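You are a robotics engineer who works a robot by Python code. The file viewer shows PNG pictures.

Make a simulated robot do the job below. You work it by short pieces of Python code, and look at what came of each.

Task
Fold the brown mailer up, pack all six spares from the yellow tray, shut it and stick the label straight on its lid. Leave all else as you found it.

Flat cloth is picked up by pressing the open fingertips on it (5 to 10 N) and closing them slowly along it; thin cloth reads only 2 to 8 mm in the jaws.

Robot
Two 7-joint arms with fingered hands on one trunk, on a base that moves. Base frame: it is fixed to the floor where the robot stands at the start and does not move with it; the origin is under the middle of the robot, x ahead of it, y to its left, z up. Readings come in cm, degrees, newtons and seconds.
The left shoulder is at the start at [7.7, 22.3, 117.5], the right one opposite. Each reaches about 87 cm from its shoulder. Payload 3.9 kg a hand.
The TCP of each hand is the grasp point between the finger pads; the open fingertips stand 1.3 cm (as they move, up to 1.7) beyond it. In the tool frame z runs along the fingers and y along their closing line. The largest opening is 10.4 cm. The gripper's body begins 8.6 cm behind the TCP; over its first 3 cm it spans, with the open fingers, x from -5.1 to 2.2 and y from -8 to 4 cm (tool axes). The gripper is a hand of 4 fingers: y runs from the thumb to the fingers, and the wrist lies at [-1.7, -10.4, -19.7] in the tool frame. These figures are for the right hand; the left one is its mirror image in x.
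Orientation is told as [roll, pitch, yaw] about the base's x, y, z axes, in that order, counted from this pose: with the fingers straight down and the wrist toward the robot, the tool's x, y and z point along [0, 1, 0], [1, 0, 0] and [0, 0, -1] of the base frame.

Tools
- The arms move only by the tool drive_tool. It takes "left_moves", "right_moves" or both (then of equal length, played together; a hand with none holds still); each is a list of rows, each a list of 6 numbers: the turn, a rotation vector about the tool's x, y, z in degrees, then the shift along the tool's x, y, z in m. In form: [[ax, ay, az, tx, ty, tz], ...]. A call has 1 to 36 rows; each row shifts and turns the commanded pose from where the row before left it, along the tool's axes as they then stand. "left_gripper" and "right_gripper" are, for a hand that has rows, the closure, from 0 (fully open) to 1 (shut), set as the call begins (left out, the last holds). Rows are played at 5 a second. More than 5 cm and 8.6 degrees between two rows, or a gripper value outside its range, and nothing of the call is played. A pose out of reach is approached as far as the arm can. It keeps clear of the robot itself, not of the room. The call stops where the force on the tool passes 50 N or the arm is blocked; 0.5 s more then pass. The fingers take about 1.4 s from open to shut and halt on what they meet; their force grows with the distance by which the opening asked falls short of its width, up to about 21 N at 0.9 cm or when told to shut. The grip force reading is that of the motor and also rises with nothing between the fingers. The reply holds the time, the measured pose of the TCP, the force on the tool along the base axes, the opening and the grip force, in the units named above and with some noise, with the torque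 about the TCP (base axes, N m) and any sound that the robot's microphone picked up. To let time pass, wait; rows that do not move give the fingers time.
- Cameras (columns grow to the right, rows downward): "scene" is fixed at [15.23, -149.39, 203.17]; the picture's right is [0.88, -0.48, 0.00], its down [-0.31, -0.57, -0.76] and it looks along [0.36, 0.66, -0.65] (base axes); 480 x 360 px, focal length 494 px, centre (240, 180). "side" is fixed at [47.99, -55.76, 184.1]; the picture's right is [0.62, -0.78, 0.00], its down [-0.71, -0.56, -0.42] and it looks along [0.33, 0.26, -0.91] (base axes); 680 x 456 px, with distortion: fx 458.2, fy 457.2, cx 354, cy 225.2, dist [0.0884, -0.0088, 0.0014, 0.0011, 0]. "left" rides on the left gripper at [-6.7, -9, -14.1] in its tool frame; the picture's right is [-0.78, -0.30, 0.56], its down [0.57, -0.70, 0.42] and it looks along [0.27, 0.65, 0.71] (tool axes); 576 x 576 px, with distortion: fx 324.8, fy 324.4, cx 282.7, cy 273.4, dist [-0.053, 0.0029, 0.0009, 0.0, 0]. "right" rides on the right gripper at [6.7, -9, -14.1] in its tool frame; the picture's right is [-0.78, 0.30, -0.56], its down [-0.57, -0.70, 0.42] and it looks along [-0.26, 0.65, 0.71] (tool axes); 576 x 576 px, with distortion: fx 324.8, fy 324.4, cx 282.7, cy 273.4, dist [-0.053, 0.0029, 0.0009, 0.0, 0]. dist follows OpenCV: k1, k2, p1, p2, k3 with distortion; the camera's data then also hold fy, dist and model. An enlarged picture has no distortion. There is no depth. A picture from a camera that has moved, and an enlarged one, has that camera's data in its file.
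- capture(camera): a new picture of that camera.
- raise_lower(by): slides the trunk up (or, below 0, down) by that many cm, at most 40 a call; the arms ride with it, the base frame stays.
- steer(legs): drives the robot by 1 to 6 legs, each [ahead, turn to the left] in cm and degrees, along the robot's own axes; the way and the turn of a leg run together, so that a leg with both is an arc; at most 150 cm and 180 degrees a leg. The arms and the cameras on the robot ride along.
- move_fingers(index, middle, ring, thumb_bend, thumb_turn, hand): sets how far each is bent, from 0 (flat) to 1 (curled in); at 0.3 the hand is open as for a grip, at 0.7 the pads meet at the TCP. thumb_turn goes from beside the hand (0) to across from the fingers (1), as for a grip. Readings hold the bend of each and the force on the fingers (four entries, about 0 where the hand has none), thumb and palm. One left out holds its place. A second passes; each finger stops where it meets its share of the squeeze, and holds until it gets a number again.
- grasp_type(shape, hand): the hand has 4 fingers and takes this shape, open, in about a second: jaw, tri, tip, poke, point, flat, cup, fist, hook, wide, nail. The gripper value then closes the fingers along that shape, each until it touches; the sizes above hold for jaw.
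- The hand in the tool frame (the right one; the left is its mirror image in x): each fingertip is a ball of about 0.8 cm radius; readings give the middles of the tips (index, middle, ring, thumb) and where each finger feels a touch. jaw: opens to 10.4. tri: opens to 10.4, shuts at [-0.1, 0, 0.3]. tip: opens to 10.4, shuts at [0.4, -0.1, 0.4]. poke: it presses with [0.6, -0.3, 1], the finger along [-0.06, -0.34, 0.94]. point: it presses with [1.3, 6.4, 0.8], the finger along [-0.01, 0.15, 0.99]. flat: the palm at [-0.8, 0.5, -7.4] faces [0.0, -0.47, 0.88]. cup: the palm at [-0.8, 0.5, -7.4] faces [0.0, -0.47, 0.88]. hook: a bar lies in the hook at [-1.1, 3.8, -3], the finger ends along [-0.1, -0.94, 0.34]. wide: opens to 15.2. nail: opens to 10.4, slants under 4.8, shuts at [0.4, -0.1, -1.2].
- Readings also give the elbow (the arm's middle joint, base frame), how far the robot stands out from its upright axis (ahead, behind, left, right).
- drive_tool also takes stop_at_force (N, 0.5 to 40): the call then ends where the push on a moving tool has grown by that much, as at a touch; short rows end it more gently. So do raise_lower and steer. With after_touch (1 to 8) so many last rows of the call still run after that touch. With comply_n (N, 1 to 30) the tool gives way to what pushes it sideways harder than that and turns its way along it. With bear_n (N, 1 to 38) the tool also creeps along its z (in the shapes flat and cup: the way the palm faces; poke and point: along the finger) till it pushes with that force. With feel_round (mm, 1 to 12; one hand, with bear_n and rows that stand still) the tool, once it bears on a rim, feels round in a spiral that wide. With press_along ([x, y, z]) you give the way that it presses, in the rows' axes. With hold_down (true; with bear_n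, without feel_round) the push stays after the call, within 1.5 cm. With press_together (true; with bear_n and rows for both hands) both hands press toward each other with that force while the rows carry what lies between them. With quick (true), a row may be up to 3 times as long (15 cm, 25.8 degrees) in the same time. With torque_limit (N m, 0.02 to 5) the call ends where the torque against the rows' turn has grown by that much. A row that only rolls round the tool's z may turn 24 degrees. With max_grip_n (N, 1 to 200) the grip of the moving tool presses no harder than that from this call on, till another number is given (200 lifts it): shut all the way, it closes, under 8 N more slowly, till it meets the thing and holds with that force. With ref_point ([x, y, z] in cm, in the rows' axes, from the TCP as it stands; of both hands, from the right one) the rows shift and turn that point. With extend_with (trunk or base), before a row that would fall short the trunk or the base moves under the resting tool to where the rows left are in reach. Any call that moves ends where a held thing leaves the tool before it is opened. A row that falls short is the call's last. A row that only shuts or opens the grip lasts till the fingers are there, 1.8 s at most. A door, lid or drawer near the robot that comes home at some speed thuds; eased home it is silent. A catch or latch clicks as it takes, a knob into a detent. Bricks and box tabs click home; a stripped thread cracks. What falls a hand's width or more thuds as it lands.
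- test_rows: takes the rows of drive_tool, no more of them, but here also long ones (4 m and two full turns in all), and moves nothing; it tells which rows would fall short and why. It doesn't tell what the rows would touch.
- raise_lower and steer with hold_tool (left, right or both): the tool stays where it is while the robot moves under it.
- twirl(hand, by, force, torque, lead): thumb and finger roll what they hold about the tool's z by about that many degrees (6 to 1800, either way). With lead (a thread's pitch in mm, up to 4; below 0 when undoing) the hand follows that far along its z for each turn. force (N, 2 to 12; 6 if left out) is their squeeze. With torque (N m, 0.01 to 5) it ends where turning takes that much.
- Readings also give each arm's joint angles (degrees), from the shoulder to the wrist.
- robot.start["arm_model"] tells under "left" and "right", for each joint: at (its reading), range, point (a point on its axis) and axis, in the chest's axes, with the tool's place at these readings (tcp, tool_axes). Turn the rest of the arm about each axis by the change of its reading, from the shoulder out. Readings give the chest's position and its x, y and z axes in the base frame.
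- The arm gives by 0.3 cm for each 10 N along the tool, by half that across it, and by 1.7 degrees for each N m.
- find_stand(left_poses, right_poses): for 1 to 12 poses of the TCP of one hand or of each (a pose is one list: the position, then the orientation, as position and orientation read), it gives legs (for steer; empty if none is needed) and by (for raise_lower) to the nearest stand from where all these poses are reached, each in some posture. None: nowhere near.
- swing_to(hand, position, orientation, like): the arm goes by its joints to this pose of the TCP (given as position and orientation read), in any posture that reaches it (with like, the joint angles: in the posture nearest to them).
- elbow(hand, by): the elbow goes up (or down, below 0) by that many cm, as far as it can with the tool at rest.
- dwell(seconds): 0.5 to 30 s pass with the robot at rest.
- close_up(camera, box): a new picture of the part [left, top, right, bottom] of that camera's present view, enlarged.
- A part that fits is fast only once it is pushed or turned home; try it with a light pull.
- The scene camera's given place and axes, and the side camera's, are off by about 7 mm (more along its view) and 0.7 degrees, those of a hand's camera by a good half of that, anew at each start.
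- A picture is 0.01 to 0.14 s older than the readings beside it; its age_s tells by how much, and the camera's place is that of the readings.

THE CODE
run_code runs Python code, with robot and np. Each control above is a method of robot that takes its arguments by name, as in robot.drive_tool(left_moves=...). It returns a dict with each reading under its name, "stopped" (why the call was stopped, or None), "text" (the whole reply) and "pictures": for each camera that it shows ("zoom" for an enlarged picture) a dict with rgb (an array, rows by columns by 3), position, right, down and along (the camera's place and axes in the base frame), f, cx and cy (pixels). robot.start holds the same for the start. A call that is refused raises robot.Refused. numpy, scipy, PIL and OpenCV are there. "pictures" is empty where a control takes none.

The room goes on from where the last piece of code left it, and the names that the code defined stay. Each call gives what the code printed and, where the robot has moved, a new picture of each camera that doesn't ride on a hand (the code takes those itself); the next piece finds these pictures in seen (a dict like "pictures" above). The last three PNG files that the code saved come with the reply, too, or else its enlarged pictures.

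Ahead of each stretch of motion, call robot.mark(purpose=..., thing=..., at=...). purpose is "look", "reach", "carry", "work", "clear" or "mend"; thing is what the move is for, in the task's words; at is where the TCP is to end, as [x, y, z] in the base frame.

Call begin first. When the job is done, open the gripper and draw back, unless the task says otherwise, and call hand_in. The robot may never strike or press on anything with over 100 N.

Request:
begin()

```text
The code runs in /workdir/runs/start0.
t: 0.0
left_position: [48.62, 13.86, 99.07]
left_orientation: [0.1, -0.1, 0.0]
left_ft_force: [0.0, 0.4, 0.2]
left_torque: [0.0, 0.02, 0.01]
left_opening: 10.38
left_gripper_force: 0.2
left_shape: jaw
left_bend: [0.3, 0.3, 0.3, 0.3, 0.98]
left_finger forces: [0.0, 0.1, 0.0, 0.1, 0.1, 0.0]
left_fingertips: [[-1.19, 5.92, 0.2], [1.04, 5.99, 0.37], [3.46, 5.98, 0.0], [-0.05, -6.02, 0.05]]
left_joint angles: [18.6, 7.7, -20.9, 133.2, -2.6, -113.7, 26.0]
left_elbow: [19.74, 24.26, 90.91]
right_position: [42.79, -30.36, 95.84]
right_orientation: [0.1, 0.1, 0.0]
right_ft_force: [0.2, 0.1, -0.8]
right_torque: [0.03, 0.02, -0.02]
right_opening: 10.37
right_gripper_force: 0.1
right_shape: jaw
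right_bend: [0.3, 0.3, 0.3, 0.3, 0.98]
right_finger forces: [0.0, 0.0, 0.1, 0.0, 0.0, 0.1]
right_fingertips: [[1.11, 5.91, 0.29], [-1.1, 5.94, 0.39], [-3.51, 5.9, 0.04], [0.03, -6.03, 0.14]]
right_joint angles: [-0.4, 146.7, -32.8, 143.8, 9.8, -12.2, 125.0]
right_elbow: [9.5, -39.52, 140.55]
trunk travel left (down, up): [-62.7, 31.3]
robot x, y, heading: [-0.27, -0.3, 0.1]
stands out: [56.3, 23.5, 31.3, 47.1]
chest position: [-0.04, 0.04, 117.42]
chest axes: [[1.0, 0.0, -0.0001], [0.0, 1.0, 0.0001], [0.0001, -0.0001, 1.0]]
at 0 s; pictures: scene, side
```

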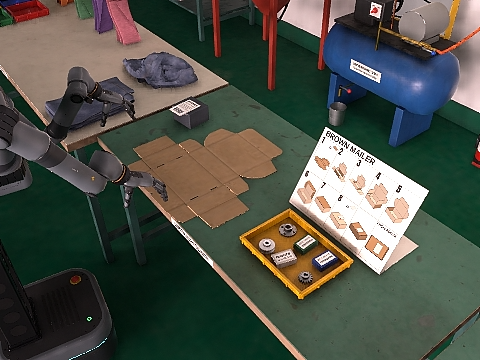

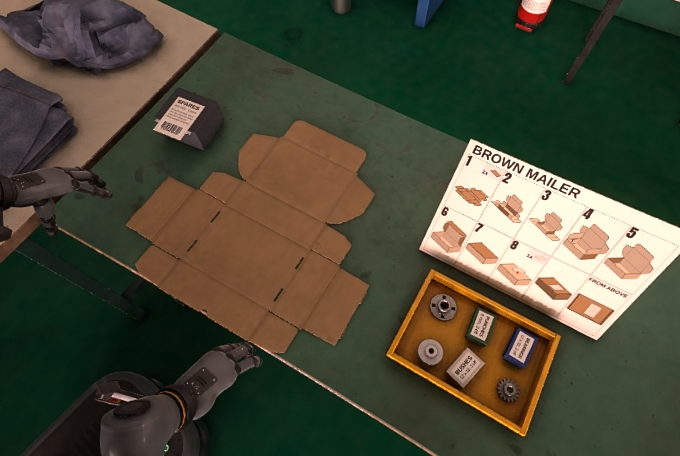

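```python
import json
from PIL import Image
print(robot.start.keys())
print(robot.start['arm_model'])
for k,v in robot.start['pictures'].items():
    print(k,{a:b for a,b in v.items() if a!='rgb'})
r=robot.close_up(camera='side',box=[410,130,680,350]); Image.fromarray(r['pictures']['zoom']['rgb']).save('a.png')
print({a:b for a,b in r['pictures']['zoom'].items() if a!='rgb'}, r['pictures']['zoom']['rgb'].shape)
r=robot.close_up(camera='side',box=[110,100,400,370]); Image.fromarray(r['pictures']['zoom']['rgb']).save('b.png')
r=robot.close_up(camera='scene',box=[280,120,440,280]); Image.fromarray(r['pictures']['zoom']['rgb']).save('c.png')
```

```text
dict_keys(['stopped', 'text', 't', 'left_position', 'left_orientation', 'left_ft_force', 'left_torque', 'left_opening', 'left_gripper_force', 'left_shape', 'left_bend', 'left_finger forces', 'left_fingertips', 'left_joint angles', 'left_elbow', 'right_position', 'right_orientation', 'right_ft_force', 'right_torque', 'right_opening', 'right_gripper_force', 'right_shape', 'right_bend', 'right_finger forces', 'right_fingertips', 'right_joint angles', 'right_elbow', 'trunk travel left (down, up)', 'robot x, y, heading', 'stands out', 'chest position', 'chest axes', 'pictures', 'arm_model'])
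{'left': {'at': [18.64, 7.65, -20.89, 133.2, -2.55, -113.69, 26.03], 'range': [[-66.0, 170.0], [-23.0, 147.0], [-147.0, 147.0], [2.0, 144.0], [-164.0, 164.0], [-115.0, 115.0], [-172.0, 172.0]], 'point': [[6.99, 15.36, 0.01], [7.64, 22.28, 0.11], [10.38, 23.3, -8.06], [19.34, 24.37, -26.42], [26.32, 19.35, -19.09], [38.12, 15.57, 1.45], [41.42, 15.57, -2.95]], 'axis': [[0.0, -0.9554, -0.2954], [0.9475, -0.0944, 0.3054], [-0.3153, -0.1178, 0.9417], [-0.3873, -0.8899, -0.241], [-0.4158, 0.4019, -0.8159], [-0.3503, -0.8986, -0.2641], [-0.6015, -0.0003, 0.7989]], 'slides': [False, False, False, False, False, False, False], 'tcp': [48.55, 13.89, -18.21], 'tool_axes': [[-0.0003, 1.0, 0.0002], [1.0, 0.0003, -0.0004], [-0.0004, 0.0002, -1.0]]}, 'right': {'at': [-0.41, 146.68, -32.77, 143.81, 9.8, -12.24, 125.05], 'range': [[-66.0, 170.0], [-23.0, 147.0], [-147.0, 147.0], [2.0, 144.0], [-164.0, 164.0], [-115.0, 115.0], [-172.0, 172.0]], 'point': [[6.99, -15.35, 0.01], [6.97, -22.3, 0.01], [7.01, -27.06, 7.26], [9.6, -39.53, 23.27], [16.97, -39.68, 14.7], [32.38, -32.09, -2.03], [35.69, -32.08, -6.42]], 'axis': [[0.0, -0.9553, 0.2956], [-1.0, 0.0021, 0.0068], [0.0045, -0.5493, 0.8356], [0.5459, 0.7015, 0.4582], [0.4911, 0.1752, -0.8533], [0.6534, 0.5737, 0.4938], [0.602, 0.0016, -0.7985]], 'slides': [False, False, False, False, False, False, False], 'tcp': [42.83, -30.37, -21.68], 'tool_axes': [[-0.0004, 1.0, 0.0017], [1.0, 0.0004, 0.0003], [0.0003, 0.0017, -1.0]]}}
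scene {'position': array([  15.23, -149.39,  203.17]), 'right': array([ 0.8775, -0.4795,  0.    ]), 'down': array([-0.3136, -0.5739, -0.7565]), 'along': array([ 0.3628,  0.6639, -0.654 ]), 'f': 494.5, 'cx': 240.0, 'cy': 180.0, 'age_s': 0.022}
right {'position': array([ 33.9 , -23.65, 109.64]), 'right': array([ 0.2967, -0.7764,  0.556 ]), 'down': array([-0.7004, -0.5726, -0.4258]), 'along': array([ 0.649 , -0.2631, -0.7138]), 'f': 324.8, 'cx': 282.7, 'cy': 273.4, 'fy': 324.4, 'dist': array([-0.053 ,  0.0029,  0.0009,  0.    ,  0.    ]), 'model': 'radial', 'age_s': 0.042}
left {'position': array([ 39.66,   7.13, 113.17]), 'right': array([-0.2972, -0.7762, -0.5561]), 'down': array([-0.7026,  0.5721, -0.4231]), 'along': array([ 0.6465,  0.2649, -0.7154]), 'f': 324.8, 'cx': 282.7, 'cy': 273.4, 'fy': 324.4, 'dist': array([-0.053 ,  0.0029,  0.0009,  0.    ,  0.    ]), 'model': 'radial', 'age_s': 0.032}
side {'position': array([ 47.99, -55.76, 184.1 ]), 'right': array([ 0.623 , -0.7822,  0.    ]), 'down': array([-0.7082, -0.5641, -0.4245]), 'along': array([ 0.3321,  0.2645, -0.9054]), 'f': 458.2, 'cx': 354.0, 'cy': 225.2, 'fy': 457.2, 'dist': array([ 0.0884, -0.0088,  0.0014,  0.0011,  0.    ]), 'model': 'radial', 'age_s': 0.021}
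{'position': array([ 47.99, -55.76, 184.1 ]), 'right': array([ 0.623 , -0.7822,  0.    ]), 'down': array([-0.7082, -0.5641, -0.4245]), 'along': array([ 0.3321,  0.2645, -0.9054]), 'f': 953.1, 'cx': -28.6, 'cy': 197.6, 'age_s': 0.021} (455, 680, 3)
at 0 s; pictures: a.png, b.png, c.png
```

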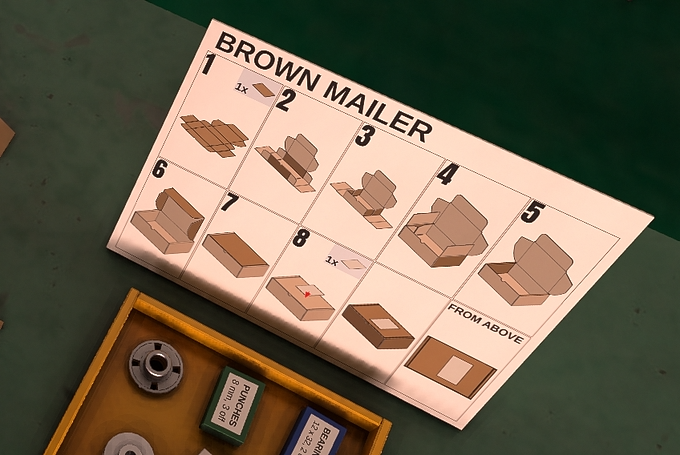

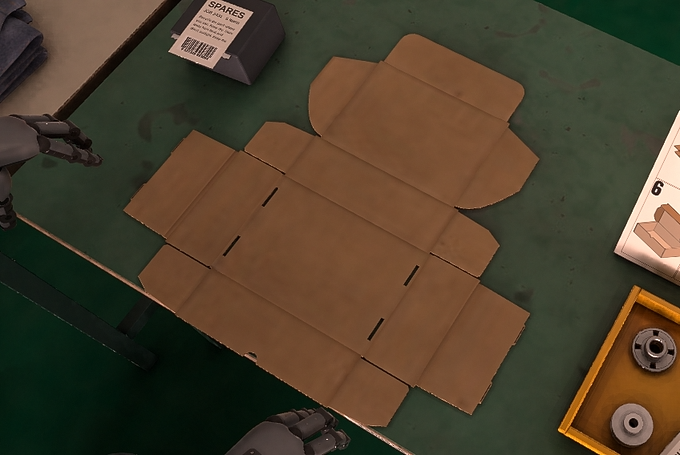

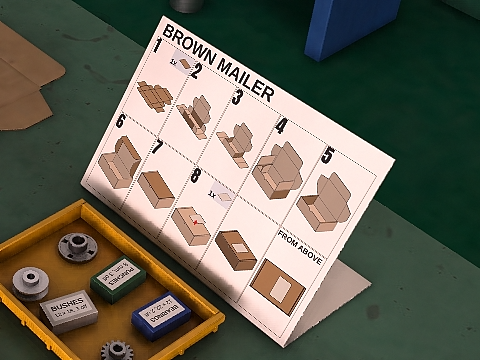

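```python
def zoom(cam,box,name=None):
    r=robot.close_up(camera=cam,box=box); p=r['pictures']['zoom']
    if name: Image.fromarray(p['rgb']).save(name)
    return p
def cap(cam,name=None):
    r=robot.capture(camera=cam); p=r['pictures'][cam]
    if name: Image.fromarray(p['rgb']).save(name)
    return p
z1=zoom('side',[445,160,565,250],'a.png')
z2=zoom('side',[550,200,670,290],'b.png')
z3=zoom('side',[425,205,545,295],'c.png')
```

```text
at 0 s; pictures: a.png, b.png, c.png
```

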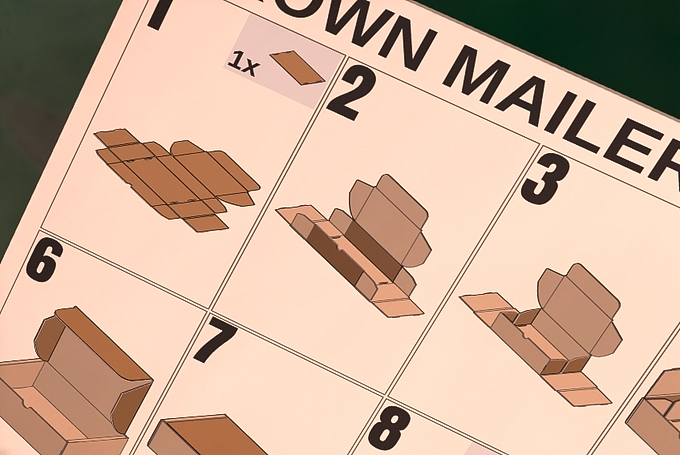

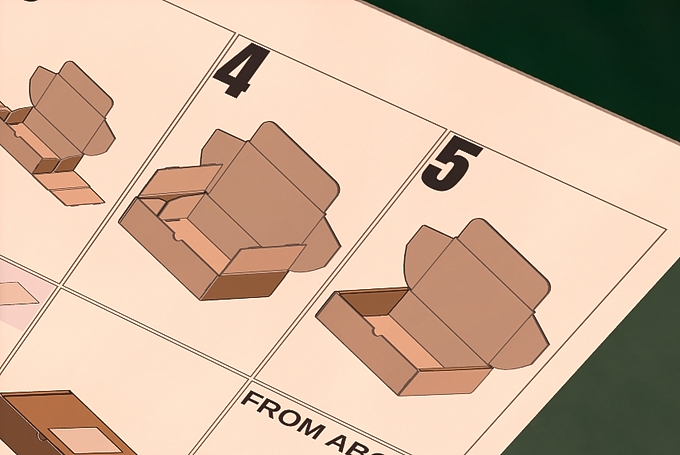

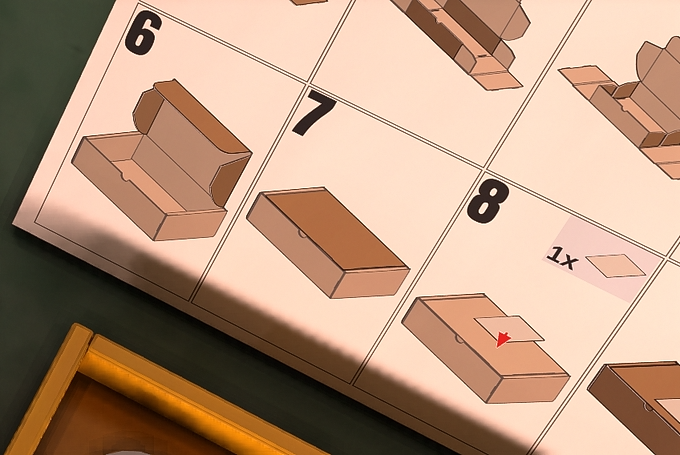

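```python
z4=zoom('side',[515,255,635,345],'a.png')
pl=cap('left','b.png'); pr=cap('right','c.png')
```

```text
at 0 s; pictures: a.png, b.png, c.png
```

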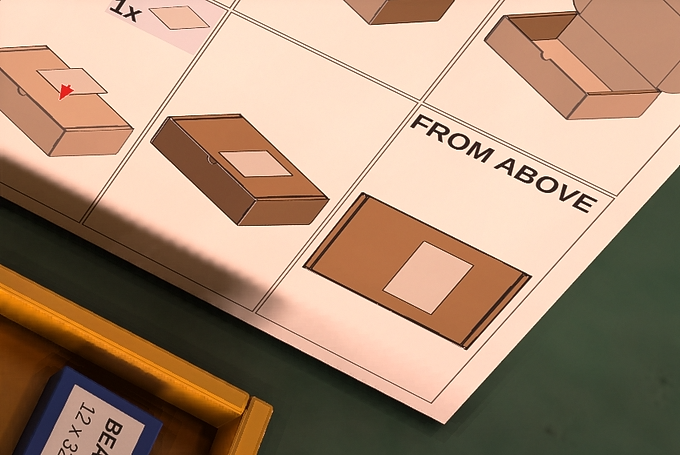

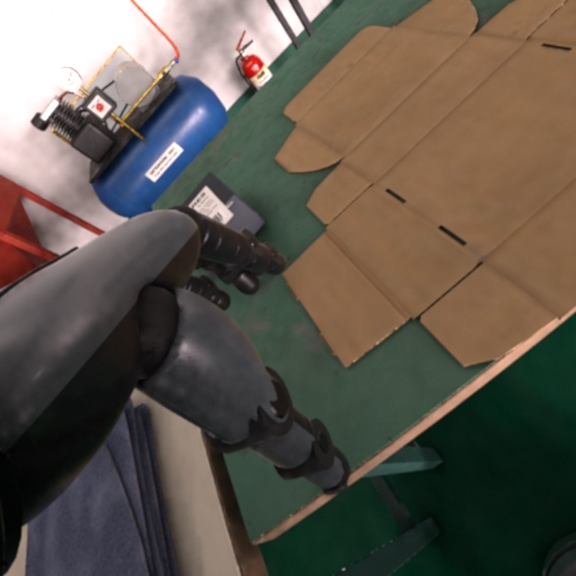

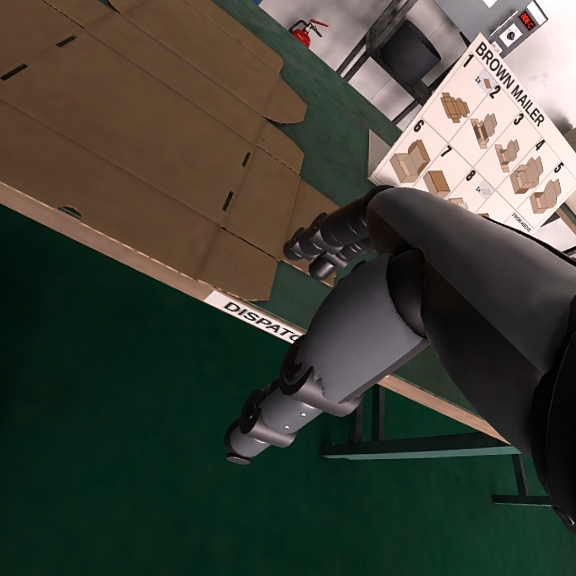

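```python
import cv2
np.set_printoptions(precision=2,suppress=True,linewidth=150)
def Kd(p):
    K=np.array([[p['f'],0,p['cx']],[0,p.get('fy',p['f']),p['cy']],[0,0,1.]]); d=np.array(p.get('dist',np.zeros(5)),float); return K,d
def camR(p): return np.array([p['right'],p['down'],p['along']],float)
def ray(p,u,v):
    K,d=Kd(p); x=cv2.undistortPointsIter(np.array([[[u,v]]],float),K,d,None,None,(3,50,1e-9))[0,0]
    r=camR(p).T@np.array([x[0],x[1],1]); return np.array(p['position'],float),r/np.linalg.norm(r)
def onz(p,u,v,z):
    o,r=ray(p,u,v); return o+r*(z-o[2])/r[2]
def proj(p,P):
    P=np.atleast_2d(np.array(P,float)); K,d=Kd(p); Q=(P-np.array(p['position']))@camR(p).T
    uv,_=cv2.projectPoints(Q,np.zeros(3),np.zeros(3),K,d); return uv[:,0]
def tri(obs):
    A=np.zeros((3,3));b=np.zeros(3);rs=[]
    for p,u,v in obs:
        o,r=ray(p,u,v);M=np.eye(3)-np.outer(r,r);A+=M;b+=M@o;rs.append((o,M))
    X=np.linalg.solve(A,b); return X,[round(float(np.linalg.norm(M@(X-o))),2) for o,M in rs]
S0=robot.start['pictures']
zs1=zoom('side',[120,160,270,300],'a.png')
zs2=zoom('side',[230,220,380,360],'b.png')
zs3=zoom('scene',[120,110,290,240],'c.png')
```

```text
at 0 s; pictures: a.png, b.png, c.png
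```

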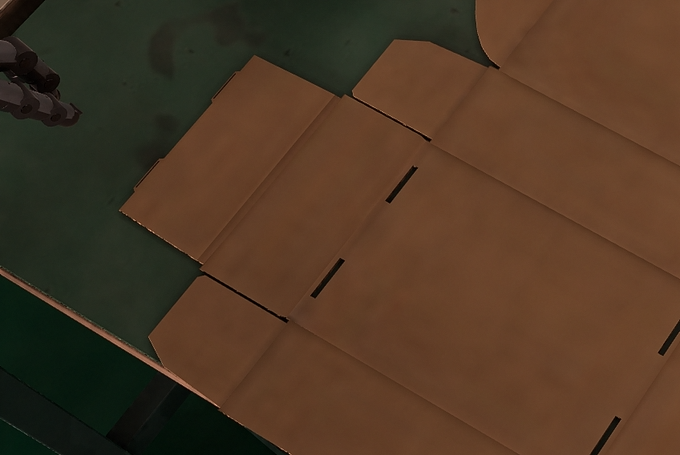

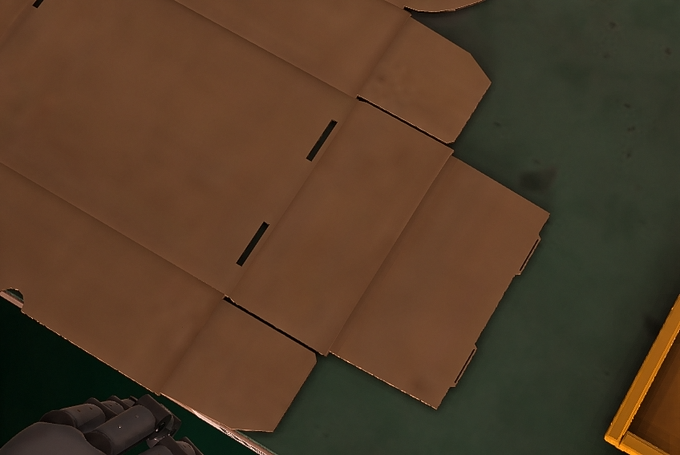

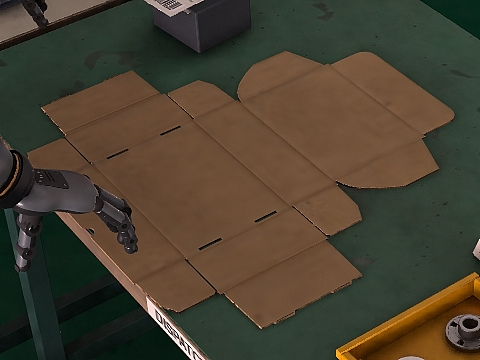

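```python
obs={'LR':[(zs1,401,184),(zs3,171,130),(pl,396,196),(pr,66,41)],
'LF':[(zs1,328,278),(zs3,118,153),(pl,452,235),(pr,14,72)],
'RR':[(zs2,321,140),(zs3,265,216),(pl,556,46),(pr,245,159)],
'RF':[(zs2,252,244),(zs3,210,244),(pr,228,201)]}
for k,o in obs.items():
    print(k,tri(o), 'hands only', tri(o[2:]) if len(o)==4 else '', 'fixed', tri(o[:2]))
zl1=zoom('left',[260,130,530,400],'a.png')
zr1=zoom('right',[100,80,350,330],'b.png')
zr2=zoom('right',[0,0,240,240],'c.png')
```

```text
LR (array([67.87,  1.41, 81.07]), [2.19, 2.43, 0.09, 1.03]) hands only (array([67.32,  1.4 , 82.23]), [0.37, 0.37]) fixed (array([68.78,  4.45, 76.77]), [2.03, 2.03])
LF (array([59.04,  0.02, 81.09]), [2.2, 2.41, 0.19, 1.04]) hands only (array([58.65,  0.04, 82.25]), [0.43, 0.43]) fixed (array([59.48,  2.33, 77.7 ]), [2.12, 2.12])
RR (array([ 71.39, -22.9 ,  81.5 ]), [1.92, 2.06, 0.41, 0.96]) hands only (array([ 70.47, -22.29,  82.88]), [0.15, 0.15]) fixed (array([ 72.19, -21.15,  77.91]), [1.68, 1.68])
RF (array([ 62.83, -24.04,  80.95]), [2.11, 1.91, 1.07]) hands only  fixed (array([ 63.02, -22.79,  78.24]), [1.81, 1.81])
at 0 s; pictures: a.png, b.png, c.png
```

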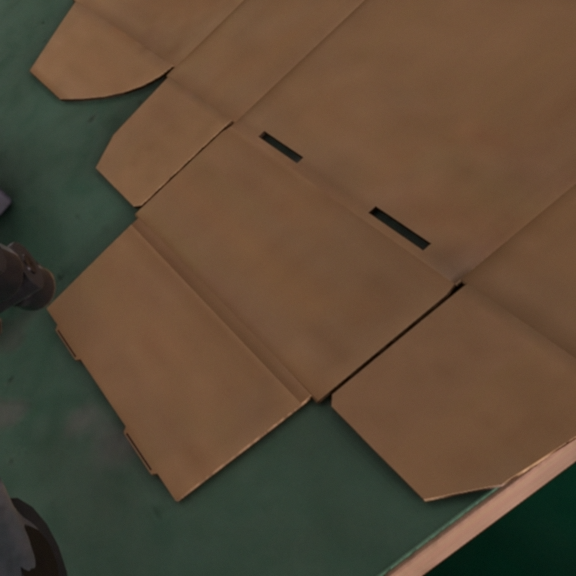

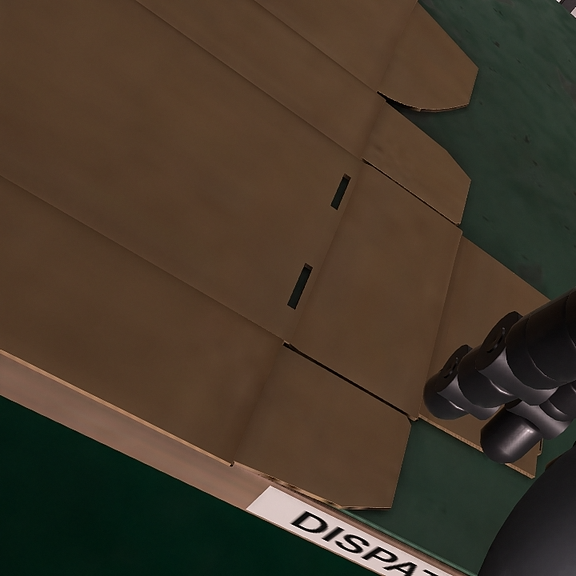

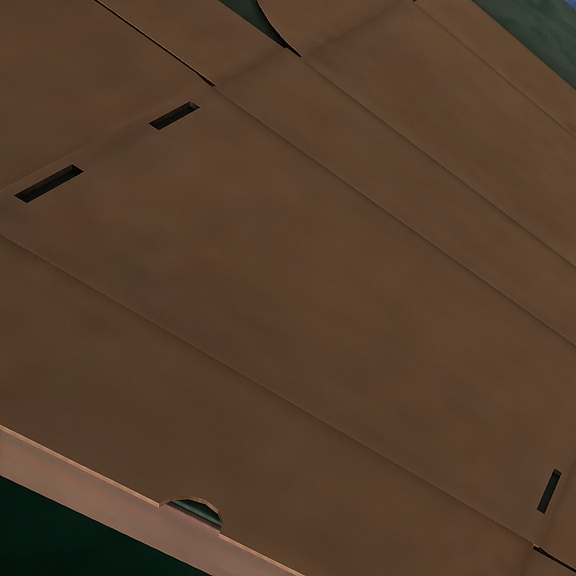

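```python
import time
zh1=zoom('side',[0,150,130,250],'a.png')
zh2=zoom('side',[150,320,290,420],'b.png')
zh3=zoom('scene',[60,70,200,220],'c.png')
from scipy.spatial.transform import Rotation as Rot
R0=np.array([[0,1,0],[1,0,0],[0,0,-1.]]).T
def ori2R(o): return Rot.from_euler('xyz',o,degrees=True).as_matrix()@R0
def R2ori(R): return Rot.from_matrix(R@R0.T).as_euler('xyz',degrees=True)
st=robot.start
def tips(r,h): return np.array(r[h+'_position'])+np.array(r[h+'_fingertips'])@ori2R(r[h+'_orientation']).T
for h in('left','right'):
    T=tips(st,h);print(h,T)
    for n,p in(('zh1',zh1),('zh2',zh2),('zh3',zh3)): print(n,proj(p,T).round(0).tolist())
```

```text
left [[54.54 12.67 98.88]
 [54.61 14.9  98.71]
 [54.6  17.32 99.09]
 [42.6  13.81 99.01]]
zh1 [[501.0, 189.0], [472.0, 163.0], [435.0, 131.0], [268.0, 359.0]]
zh2 [[-126.0, -583.0], [-154.0, -608.0], [-192.0, -640.0], [-357.0, -414.0]]
zh3 [[234.0, 99.0], [230.0, 93.0], [225.0, 84.0], [159.0, 115.0]]
right [[ 48.7  -29.25  95.54]
 [ 48.73 -31.46  95.44]
 [ 48.69 -33.87  95.78]
 [ 36.76 -30.33  95.71]]
zh1 [[1086.0, 881.0], [1126.0, 915.0], [1167.0, 952.0], [891.0, 1139.0]]
zh2 [[456.0, 106.0], [496.0, 140.0], [537.0, 177.0], [262.0, 363.0]]
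zh3 [[297.0, 278.0], [304.0, 288.0], [310.0, 297.0], [215.0, 311.0]]
at 0 s; pictures: a.png, b.png, c.png
```

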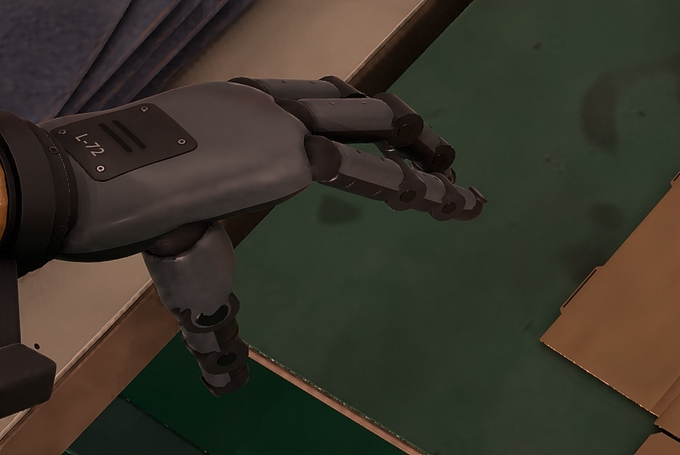

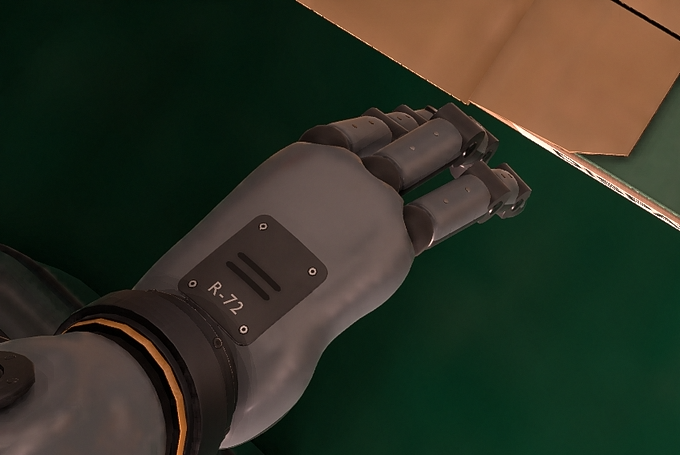

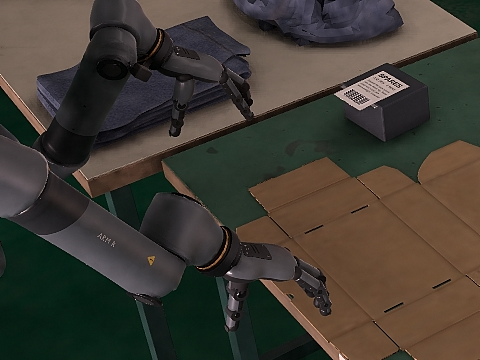

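```python
from scipy.optimize import least_squares
for p,n in((zs1,'side'),(zs2,'side'),(zh1,'side'),(zh2,'side'),(zs3,'scene'),(zh3,'scene'),(pl,'left'),(zl1,'left'),(pr,'right'),(zr1,'right'),(zr2,'right')): p['name']=n
TL=tips(st,'left');TR=tips(st,'right')
pts={
'sLR':[(zs1,401.5,184.5),(zs3,171,130),(zl1,281,147),(zr2,174,115)],
'sLF':[(zs1,328,278),(zs3,118,153.5),(zl1,400,228),(zr2,49,183)],
'sRR':[(zs2,321.5,140.5),(zs3,265,216),(pl,556,46),(zr1,341,192)],
'sRF':[(zs2,252.5,244),(zs3,210,244),(zr1,300,286),(zr2,549,491)],
'iLR':[(zs1,253,56),(zl1,47,311),(zs3,132,70)],
'iLF':[(zs1,119,210),(zl1,179,501),(zs3,41,107)],
'iRR':[(zs2,549,214),(zs3,362,275)],
'iRF':[(zs2,436,409),(zs3,261,328),(zr1,535,477)],
'bLR':[(zs1,431,140),(zl1,233,123),(zr2,214,85)],
'bLF':[(zs1,287,320),(zl1,462,286),(zs3,91,163)],
'bRR':[(zs2,357,98),(zr1,363,160),(zs3,291,206)],
'bRF':[(zs2,225,297),(zr1,284,343),(zs3,185,259),(zr2,534,546)],
'eLF':[(zs1,149,337),(zl1,426,501)],
'eRF':[(zs2,276,431),(zr1,392,508),(zs3,178,312)],
'eRR':[(zs2,491,83),(zr1,471,180),(zs3,361,219)],
'eLR':[(zs1,394,40),(zl1,96,167),(zs3,199,80)],
'lidL':[(zs1,498,68),(zl1,172,68),(zr2,300,55)],
}
known=[(zh1,470,204,TL[0]),(zh1,228,377,TL[3]),(zh3,248,113,TL[0]),(zh3,174,130,TL[3]),(zh3,231,324,TR[3])]
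names=['side','scene','left','right']
def adj(p,x):
    q=dict(p); Rc=Rot.from_rotvec(np.radians(x[3:6])).as_matrix()
    q['position']=np.array(p['position'])+x[:3]
    for k in('right','down','along'): q[k]=Rc@np.array(p[k])
    return q
keys=list(pts)
X0=np.array([tri(pts[k])[0] for k in keys])
def res(v):
    C={n:v[6*i:6*i+6] for i,n in enumerate(names)}; X=v[24:].reshape(-1,3); r=[]
    for k,P in zip(keys,X):
        for p,u,w in pts[k]: r+=list((proj(adj(p,C[p['name']]),P)[0]-[u,w])/1.5)
    for p,u,w,P in known: r+=list((proj(adj(p,C[p['name']]),P)[0]-[u,w])/4)
    for n in names:
        s=(0.8,0.7) if n in('side','scene') else (0.35,0.4)
        r+=list(C[n][:3]/s[0])+list(C[n][3:]/s[1])
    zs=[X[keys.index(k)][2] for k in('sLR','sLF','sRR','sRF','bLR','bLF','bRR','bRF')]
    r+=list((np.array(zs)-np.mean(zs))/0.05)
    return np.array(r)
sol=least_squares(res,np.r_[np.zeros(24),X0.ravel()],loss='soft_l1')
CAL={n:sol.x[6*i:6*i+6] for i,n in enumerate(names)}
for n in names: print(n,CAL[n])
PX=dict(zip(keys,sol.x[24:].reshape(-1,3)))
for k in keys: print(k,PX[k])
print(np.abs(sol.fun).max(),sol.cost)
```

```text
side [ 0.3   0.97 -0.48 -0.48 -0.68 -0.17]
scene [ 0.11 -0.53  0.01  0.98  0.24  0.49]
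left [ 0.68  0.03  0.01  0.32 -0.04 -0.14]
right [-0.41  0.05  0.07  0.18  0.16  0.05]
sLR [67.47  1.7  82.3 ]
sLF [58.73  0.35 82.3 ]
sRR [ 71.13 -22.27  82.31]
sRF [ 62.38 -23.6   82.3 ]
iLR [68.16 18.88 82.25]
iLF [52.8  16.36 82.41]
iRR [ 77.02 -38.36  82.21]
iRF [ 61.59 -40.72  82.33]
bLR [71.51  2.69 82.29]
bLF [54.59  0.27 82.29]
bRR [ 75.21 -22.1   82.31]
bRF [ 58.42 -24.62  82.3 ]
eLF [47.62  7.02 82.23]
eRF [ 53.87 -33.34  82.28]
eRR [ 82.24 -28.91  82.3 ]
eLR [76.07 11.27 82.41]
lidL [79.39  3.18 82.3 ]
1.9543876114078156 9.110193072521271
at 0 s; pictures: none, as the robot has not moved
```

```python
def zoom(cam,box,name=None):
    r=robot.close_up(camera=cam,box=[int(round(b)) for b in box]); p=dict(r['pictures']['zoom']); p['name']=cam
    if cam in('side','scene'): p=adj(p,CAL[cam])
    if name: Image.fromarray(p['rgb']).save(name)
    return p
def cap(cam,name=None):
    r=robot.capture(camera=cam); p=dict(r['pictures'][cam]); p['name']=cam
    if cam in('side','scene'): p=adj(p,CAL[cam])
    if name: Image.fromarray(p['rgb']).save(name)
    return p
def rect(p,c,yaw,z,ur,vr,s=14,name=None,gain=1.5,grid=5):
    # top view; image up = +u (box ahead), image left = +v
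    a=np.radians(yaw); eu=np.array([np.cos(a),np.sin(a),0]); ev=np.array([-np.sin(a),np.cos(a),0])
    us=ur[1]-np.arange(int((ur[1]-ur[0])*s))/s; vs=vr[1]-np.arange(int((vr[1]-vr[0])*s))/s
    P=np.array([c[0],c[1],z])+us[:,None,None]*eu+vs[None,:,None]*ev
    uv=proj(p,P.reshape(-1,3)).reshape(len(us),len(vs),2).astype(np.float32)
    im=cv2.remap(p['rgb'],uv[...,0],uv[...,1],cv2.INTER_CUBIC)
    im=np.clip(im.astype(float)*gain,0,255).astype(np.uint8).copy()
    if grid:
        for u in np.arange(np.ceil(ur[0]/grid)*grid,ur[1],grid):
            for v in np.arange(np.ceil(vr[0]/grid)*grid,vr[1],grid):
                cv2.drawMarker(im,(int(round((vr[1]-v)*s)),int(round((ur[1]-u)*s))),(0,255,255),cv2.MARKER_CROSS,5,1)
            cv2.putText(im,'%g'%u,(1,int((ur[1]-u)*s)+4),0,0.4,(255,255,255),1)
        for v in np.arange(np.ceil(vr[0]/grid)*grid,vr[1],grid): cv2.putText(im,'%g'%v,(int((vr[1]-v)*s)-8,10),0,0.4,(255,255,255),1)
    if name: Image.fromarray(im).save(name)
    return im
C0=np.mean([PX[k] for k in('sLR','sLF','sRR','sRF')],0)
d=PX['sLR']+PX['sLF']-PX['sRR']-PX['sRF']; YAW0=np.degrees(np.arctan2(-d[0],d[1]))
print(C0,YAW0)
zb=zoom('side',[110,100,400,370])
rect(zb,C0,YAW0,82.3,(-22,42),(-33,33),s=15,name='a.png');
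full=cap('side')
rect(full,[0,0],0,82.0,(35,130),(-95,50),s=7,name='b.png',grid=10);
```

```text
[ 64.93 -10.95  82.3 ] 8.672555626649864
at 0 s; pictures: a.png, b.png
```

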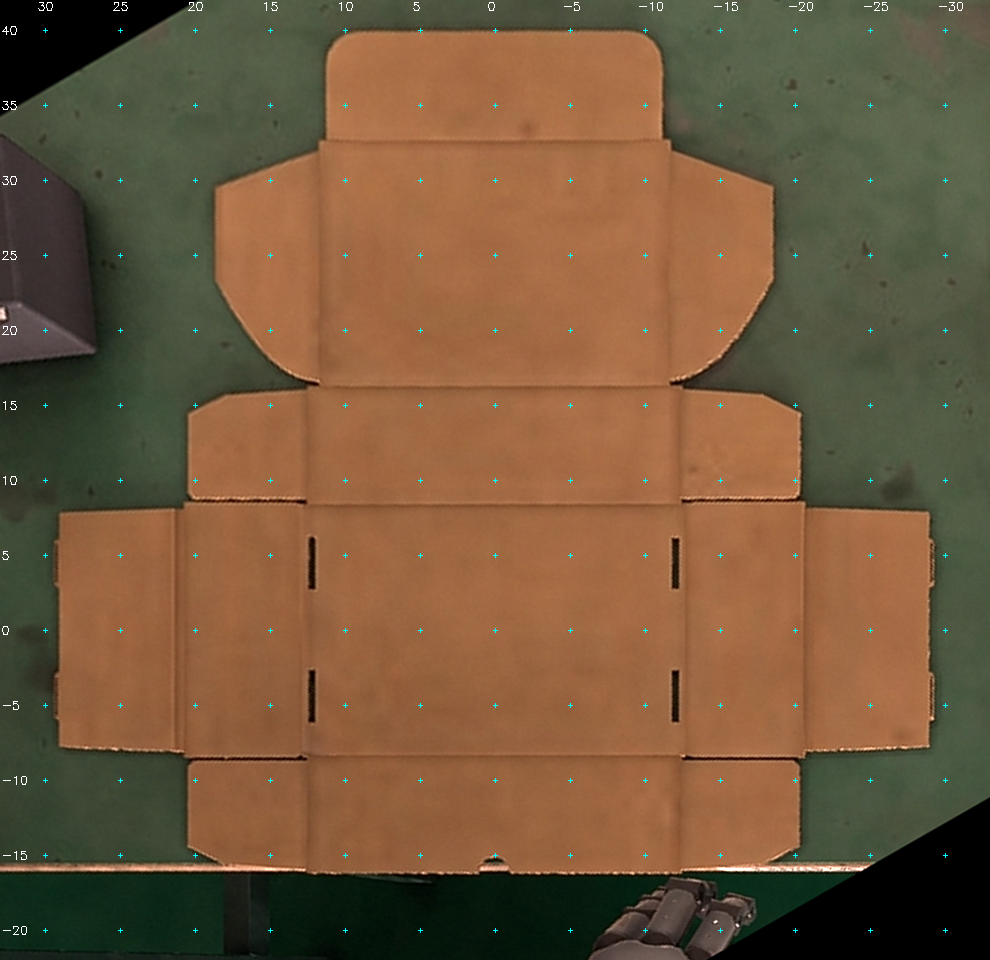

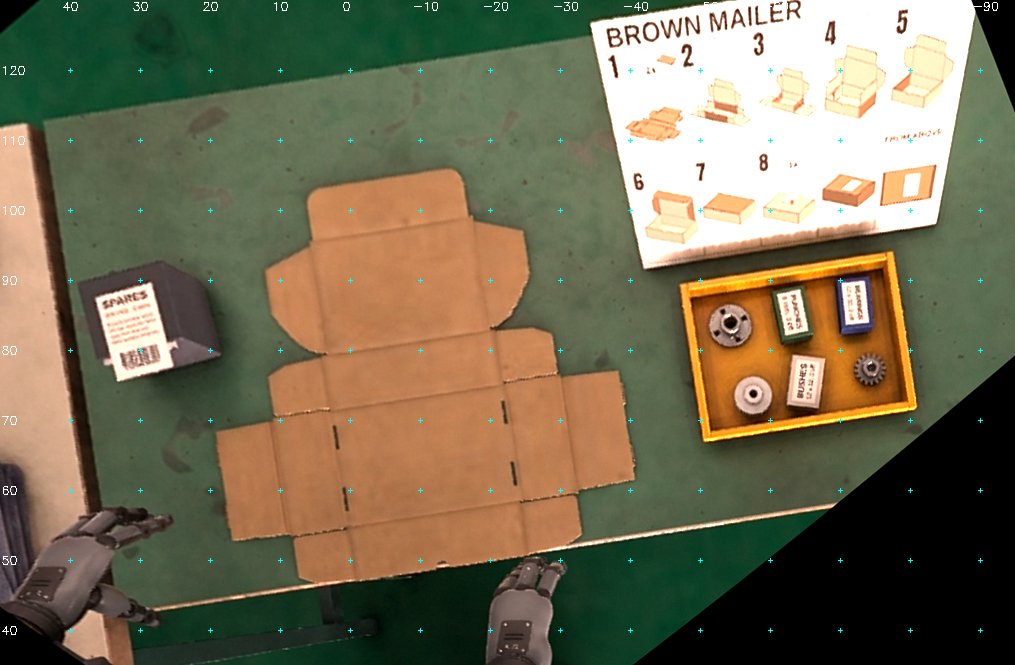

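```python
zd1=zoom('side',[140,80,240,160],'a.png')
zd2=zoom('scene',[155,85,225,140],'b.png')
zt1=zoom('side',[380,260,570,440],'c.png')
```

```text
at 0 s; pictures: a.png, b.png, c.png
```

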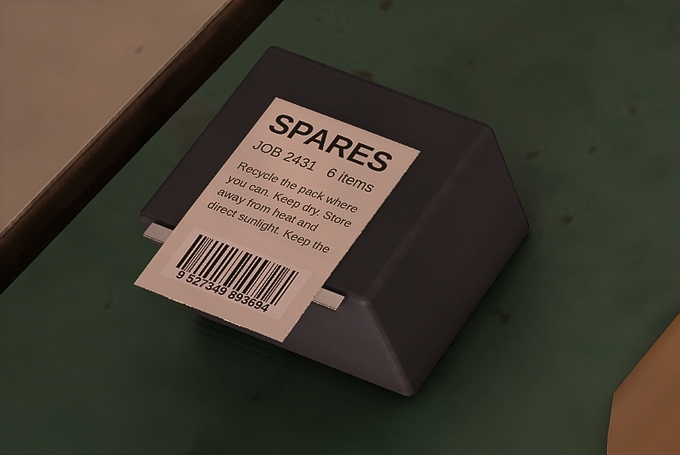

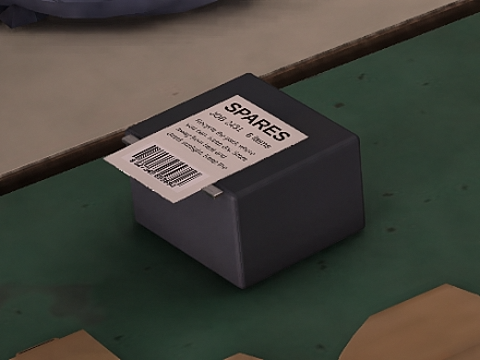

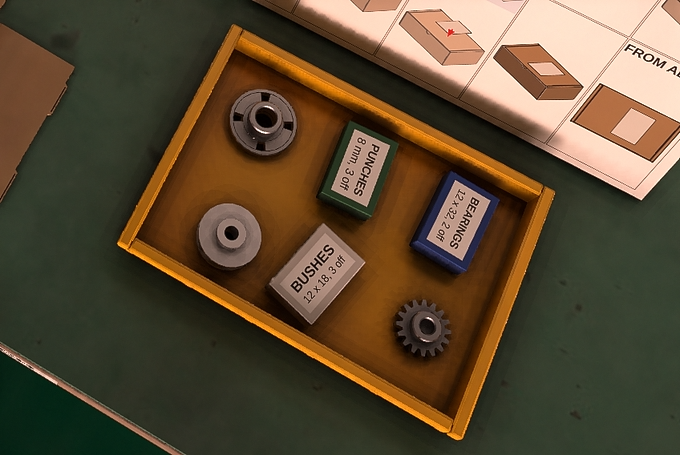

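```python
zt2=zoom('scene',[230,200,360,305],'a.png')
zr3=zoom('right',[200,390,320,490],'b.png')
zr4=zoom('right',[260,200,370,300],'c.png')
```

```text
at 0 s; pictures: a.png, b.png, c.png
```

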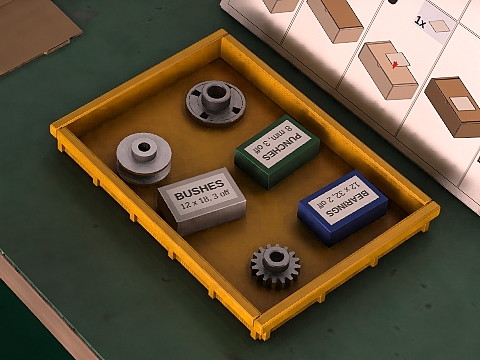

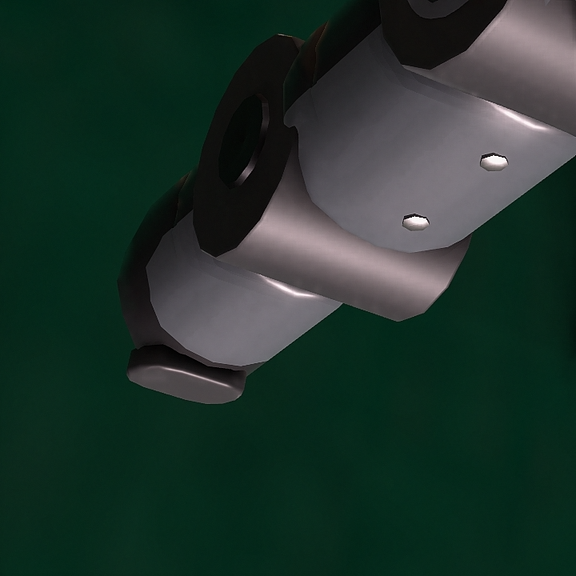

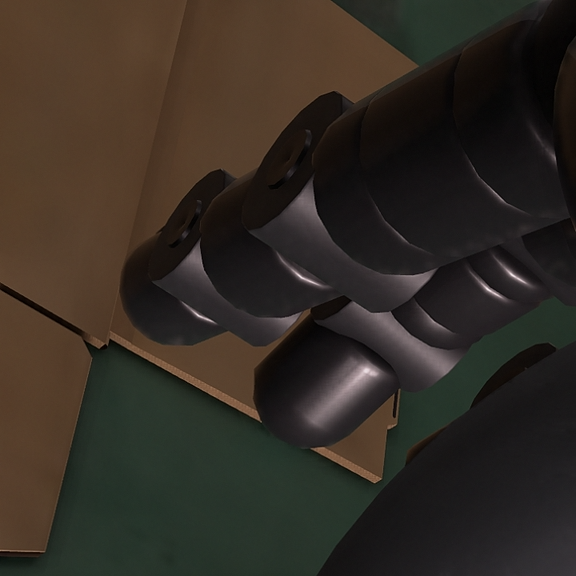

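```python
A=lambda p: adj(p,CAL[p['name']])
def toolpt(r,h,P): return (np.array(P)-np.array(r[h+'_position']))@ori2R(r[h+'_orientation'])
def ony(p,u,v,y):
    o,r=ray(p,u,v); return o+r*(y-o[1])/r[1]
for n,(u,v),y in [('idxMCP',(322,158),12.6),('PIP',(403,190),12.6),('DIP',(445,203),12.6),('tip',(470,204),12.67),('thbase',(185,240),13.5),('thMCP',(212,315),13.7),('thIP',(225,355),13.8),('thtip',(228,377),13.8),('wristring',(30,190),15.5)]:
    print(n,toolpt(st,'left',ony(A(zh1),u,v,y)))
zq1=zoom('scene',[85,75,145,135],'a.png')
zq2=zoom('scene',[100,150,180,220],'b.png')
zq3=zoom('scene',[0,60,200,360],'c.png')
# arm model
AM=st['arm_model']
def fk(h,q):
    m=AM[h]; R=np.eye(3); t=np.zeros(3); pts=[]; axs=[]
    for i in range(7):
        a=np.array(m['axis'][i]); a/=np.linalg.norm(a); p=np.array(m['point'][i])
        pts.append(R@p+t); axs.append(R@a)
        Ri=Rot.from_rotvec(a*np.radians(q[i]-m['at'][i])).as_matrix()
        t=R@(p-Ri@p)+t; R=R@Ri
    return R@np.array(m['tcp'])+t, R@np.array(m['tool_axes']).T, np.array(pts), np.array(axs)
print(fk('right',AM['right']['at'])[:2])
```

```text
idxMCP [-1.25  2.99 -7.89]
PIP [-1.25  4.36 -3.31]
DIP [-1.26  5.24 -0.92]
tip [-1.19  5.99  0.3 ]
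thbase [-0.35 -2.84 -8.18]
thMCP [-0.15 -4.47 -3.64]
thIP [-0.06 -5.43 -1.13]
thtip [-0.06 -6.07  0.05]
wristring [  1.66  -5.01 -13.06]
(array([ 42.83, -30.37, -21.68]), array([[-0.,  1.,  0.],
       [ 1.,  0.,  0.],
       [ 0.,  0., -1.]]))
at 0 s; pictures: a.png, b.png, c.png
```

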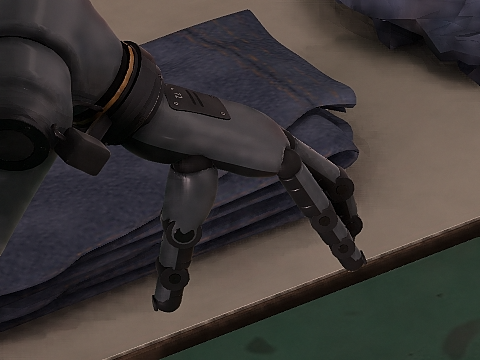

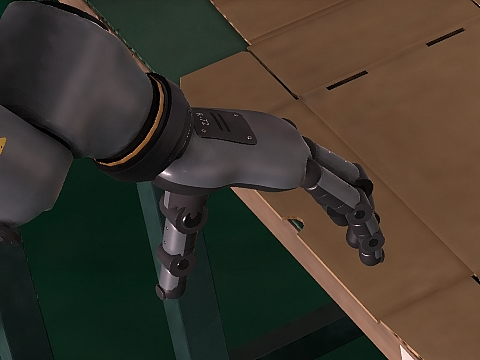

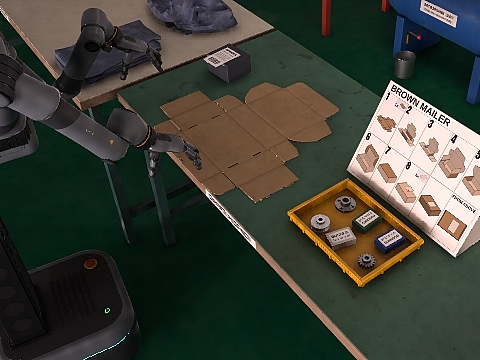

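```python
def rv2R(v):
    th=np.linalg.norm(v)
    if th<1e-12: return np.eye(3)
    k=v/th; K=np.array([[0,-k[2],k[1]],[k[2],0,-k[0]],[-k[1],k[0],0]]); return np.eye(3)+np.sin(th)*K+(1-np.cos(th))*K@K
_M={h:(np.array([np.array(a)/np.linalg.norm(a) for a in AM[h]['axis']]),np.array(AM[h]['point']),np.array(AM[h]['at']),np.array(AM[h]['tcp']),np.array(AM[h]['tool_axes']).T,np.array(AM[h]['range'])) for h in AM}
def fk(h,q):
    ax,pt,at,tcp,TA,_=_M[h]; R=np.eye(3); t=np.zeros(3); P=np.zeros((7,3)); X=np.zeros((7,3))
    for i in range(7):
        P[i]=R@pt[i]+t; X[i]=R@ax[i]; Ri=rv2R(ax[i]*np.radians(q[i]-at[i])); t=R@(pt[i]-Ri@pt[i])+t; R=R@Ri
    return R@tcp+t,R@TA,P,X
def ik(h,p,R,q0,it=60,center=0.0):
    rg=_M[h][5]; q=np.array(q0,float)
    for k in range(it):
        pp,RR,P,X=fk(h,q)
        e=np.r_[p-pp,20*Rot.from_matrix(R@RR.T).as_rotvec()]
        J=np.r_[np.cross(X,pp-P).T,20*X.T]
        g=np.zeros(7)
        if center:
            lo=np.clip(25-(q-rg[:,0]),0,None); hi=np.clip(25-(rg[:,1]-q),0,None); g=np.radians(lo-hi)*center
        act=np.ones(7,bool)
        for _ in range(3):
            Ja=J*act; Ji=Ja.T@np.linalg.inv(Ja@Ja.T+0.5*np.eye(6)); dq=Ji@e+(np.eye(7)-Ji@Ja)@(g*act)
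            bad=((q<=rg[:,0]+1e-6)&(dq<0))|((q>=rg[:,1]-1e-6)&(dq>0))
            if not (bad&act).any(): break
            act&=~bad
        dq=np.degrees(dq*act); m=np.abs(dq).max()
        if m>15: dq*=15/m
        q=np.clip(q+dq,rg[:,0],rg[:,1])
        if m<0.05: break
    pp,RR,P,X=fk(h,q)
    err=np.linalg.norm(np.r_[p-pp,20*Rot.from_matrix(R@RR.T).as_rotvec()])
    return q,err,np.minimum(q-rg[:,0],rg[:,1]-q).min()
def Rz(a): return Rot.from_euler('z',a,degrees=True).as_matrix()
def HR(yaw=0,up=0,roll=0):
    # up>0: fingers swing forward/up; yaw about vertical; roll about the heading
    return ori2R([0,0,0]) if False else Rz(yaw)@Rot.from_euler('x',roll,degrees=True).as_matrix()@Rot.from_euler('y',-up,degrees=True).as_matrix()@R0
FT=np.array([-1.1,6,0.3]); FLAT=np.array([-1.1,10.5,-3]); TH=np.array([0,-6,0.1])
def mir(h,v): return np.array(v,float)*([-1,1,1] if h=='left' else 1)
key=[('L hold0','left',(4.5,0,1),FT,HR(0)),
('L hold0 before slide','left',(15.5,0,1),FT,HR(0)),
('L hold90','left',(0,3,1),FT,HR(-75)),
('R wing45','right',(22,-14,2),FLAT,HR(45)),
('R wing60','right',(22,-14,2),FLAT,HR(60)),
('R wing up','right',(8,-14,16),FLAT,HR(90)),
('R wing over','right',(2,-14,15),FLAT,HR(90)),
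('R front thumb','right',(-14,-5,-2),TH,HR(20,40)),
('R front flat','right',(-13,-5,-2),FLAT,HR(45,10)),
('R earF','right',(-11,-18,3),FT,HR(45)),
('R earB','right',(12,-18,3),FT,HR(80)),
('R side0','right',(-9,-27,-1),FT,HR(60,25)),
('R side0b','right',(-9,-27,-1),FT,HR(80,25)),
('R side mid','right',(0,-14,13),FT,HR(90,20)),
('R pinch','right',(0,-12,3),[-1,0,0],HR(90,0)),
('L side0','left',(-9,27,-1),FT,HR(-70,25)),
('L side mid','left',(0,14,13),FT,HR(-90,20)),
('L pinch','left',(0,12,3),[-1,0,0],HR(-90,0))]
def study(D,lat,H,key=key):
    out=[]
    for n,h,P,off,R in key:
        p=np.array([D+P[0],lat+P[1],82+P[2]-H])-R@mir(h,off)
        best=None
        for q0 in([20,60,-30,100,0,-50,60],[18,10,-20,120,0,-100,26],[0,120,-30,130,10,-12,110]):
            q,e,m=ik(h,p,R,q0,center=0.3)
            s=m if e<0.3 else -e
            if best is None or s>best[0]: best=(s,q)
        out.append(best)
    return out
t0=time.time()
cfgs=[(54,-12,117.5),(46,0,117.5),(46,0,127),(42,0,127),(40,0,135),(46,-8,125)]
O=[study(*c) for c in cfgs]
print(cfgs)
for i,k in enumerate(key): print('%-22s'%k[0],['%5.1f'%o[i][0] for o in O],O[2][i][1].round(0))
print(time.time()-t0)
```

```text
[(54, -12, 117.5), (46, 0, 117.5), (46, 0, 127), (42, 0, 127), (40, 0, 135), (46, -8, 125)]
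L hold0                [' 25.8', ' 24.9', ' 34.7', ' 31.9', ' 44.0', ' 28.6'] [ 17.  23. -65. 107. -11. -80.  74.]
L hold0 before slide   [' 24.1', ' 30.0', ' 41.9', ' 39.5', ' 40.5', ' 30.7'] [ 29.  19. -60.  90.   0. -72.  69.]
L hold90               [' 36.8', ' 18.0', ' 28.6', ' 21.8', ' 31.3', ' 30.0'] [  2.  27. -29. 115.  48. -73. -39.]
R wing45               [' 61.3', ' 42.2', ' 54.3', ' 48.9', ' 56.1', ' 56.0'] [ 46.  59. -75.  90.  73. -25.  -3.]
R wing60               [' 28.3', ' 55.4', ' 53.4', ' 57.0', ' 58.6', ' 46.3'] [ 54.  55. -77.  74. 111. -34. -49.]
R wing up              [' 26.7', ' 40.3', ' 44.7', ' 34.9', ' 43.5', ' 39.1'] [ 51.  75. -61.  99. 119. -60. -68.]
R wing over            [' 34.0', ' 26.7', ' 31.0', ' 23.5', ' 46.7', ' 34.9'] [ 47.  84. -62. 113. 119. -53. -67.]
R front thumb          [' 22.0', ' 18.4', ' 36.6', ' 34.3', ' 42.1', ' 29.3'] [ -23.   36.  -47.  107. -103.  -28.  118.]
R front flat           [' 17.9', '  9.1', ' 30.0', ' 28.8', ' 47.3', ' 29.0'] [ -6.  66. -72. 114. -60. -19.  92.]
R earF                 [' 18.6', '  2.9', ' 10.2', '  9.1', ' 23.6', '  9.3'] [ 19.  98. -85. 134. -30. -14.  84.]
R earB                 [' 39.3', ' 47.0', ' 44.4', ' 46.2', ' 50.3', ' 38.3'] [ 55.  65. -75.  86. 120. -46. -68.]
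R side0                [' 56.1', ' 26.2', ' 43.3', ' 33.7', ' 40.4', ' 43.3'] [-23.  71. -35.  92. -14.  42.  41.]
R side0b               [' 34.9', ' 48.2', ' 55.6', ' 56.5', ' 52.5', ' 42.3'] [  3.  75. -57.  79. -17.  59.  40.]
R side mid             [' 39.9', ' 40.4', ' 50.3', ' 40.6', ' 49.6', ' 52.9'] [ 25.  75. -54.  94. -38.  56.  76.]
R pinch                [' 44.9', ' 23.0', ' 31.6', ' 25.6', ' 33.8', ' 30.6'] [  8.  29. -23. 111.  62. -83. -56.]
L side0                [' 44.6', ' 40.6', ' 56.0', ' 49.7', ' 50.6', ' 43.4'] [-10.  75. -46.  86. -14.  51.  40.]
L side mid             [' 31.5', ' 40.4', ' 50.3', ' 40.5', ' 49.5', ' 42.0'] [ 25.  76. -54.  94. -38.  56.  76.]
L pinch                [' 42.7', ' 23.0', ' 31.6', ' 25.6', ' 33.8', ' 32.6'] [  8.  29. -23. 111.  62. -83. -56.]
6.158888101577759
at 0 s; pictures: none, as the robot has not moved
```

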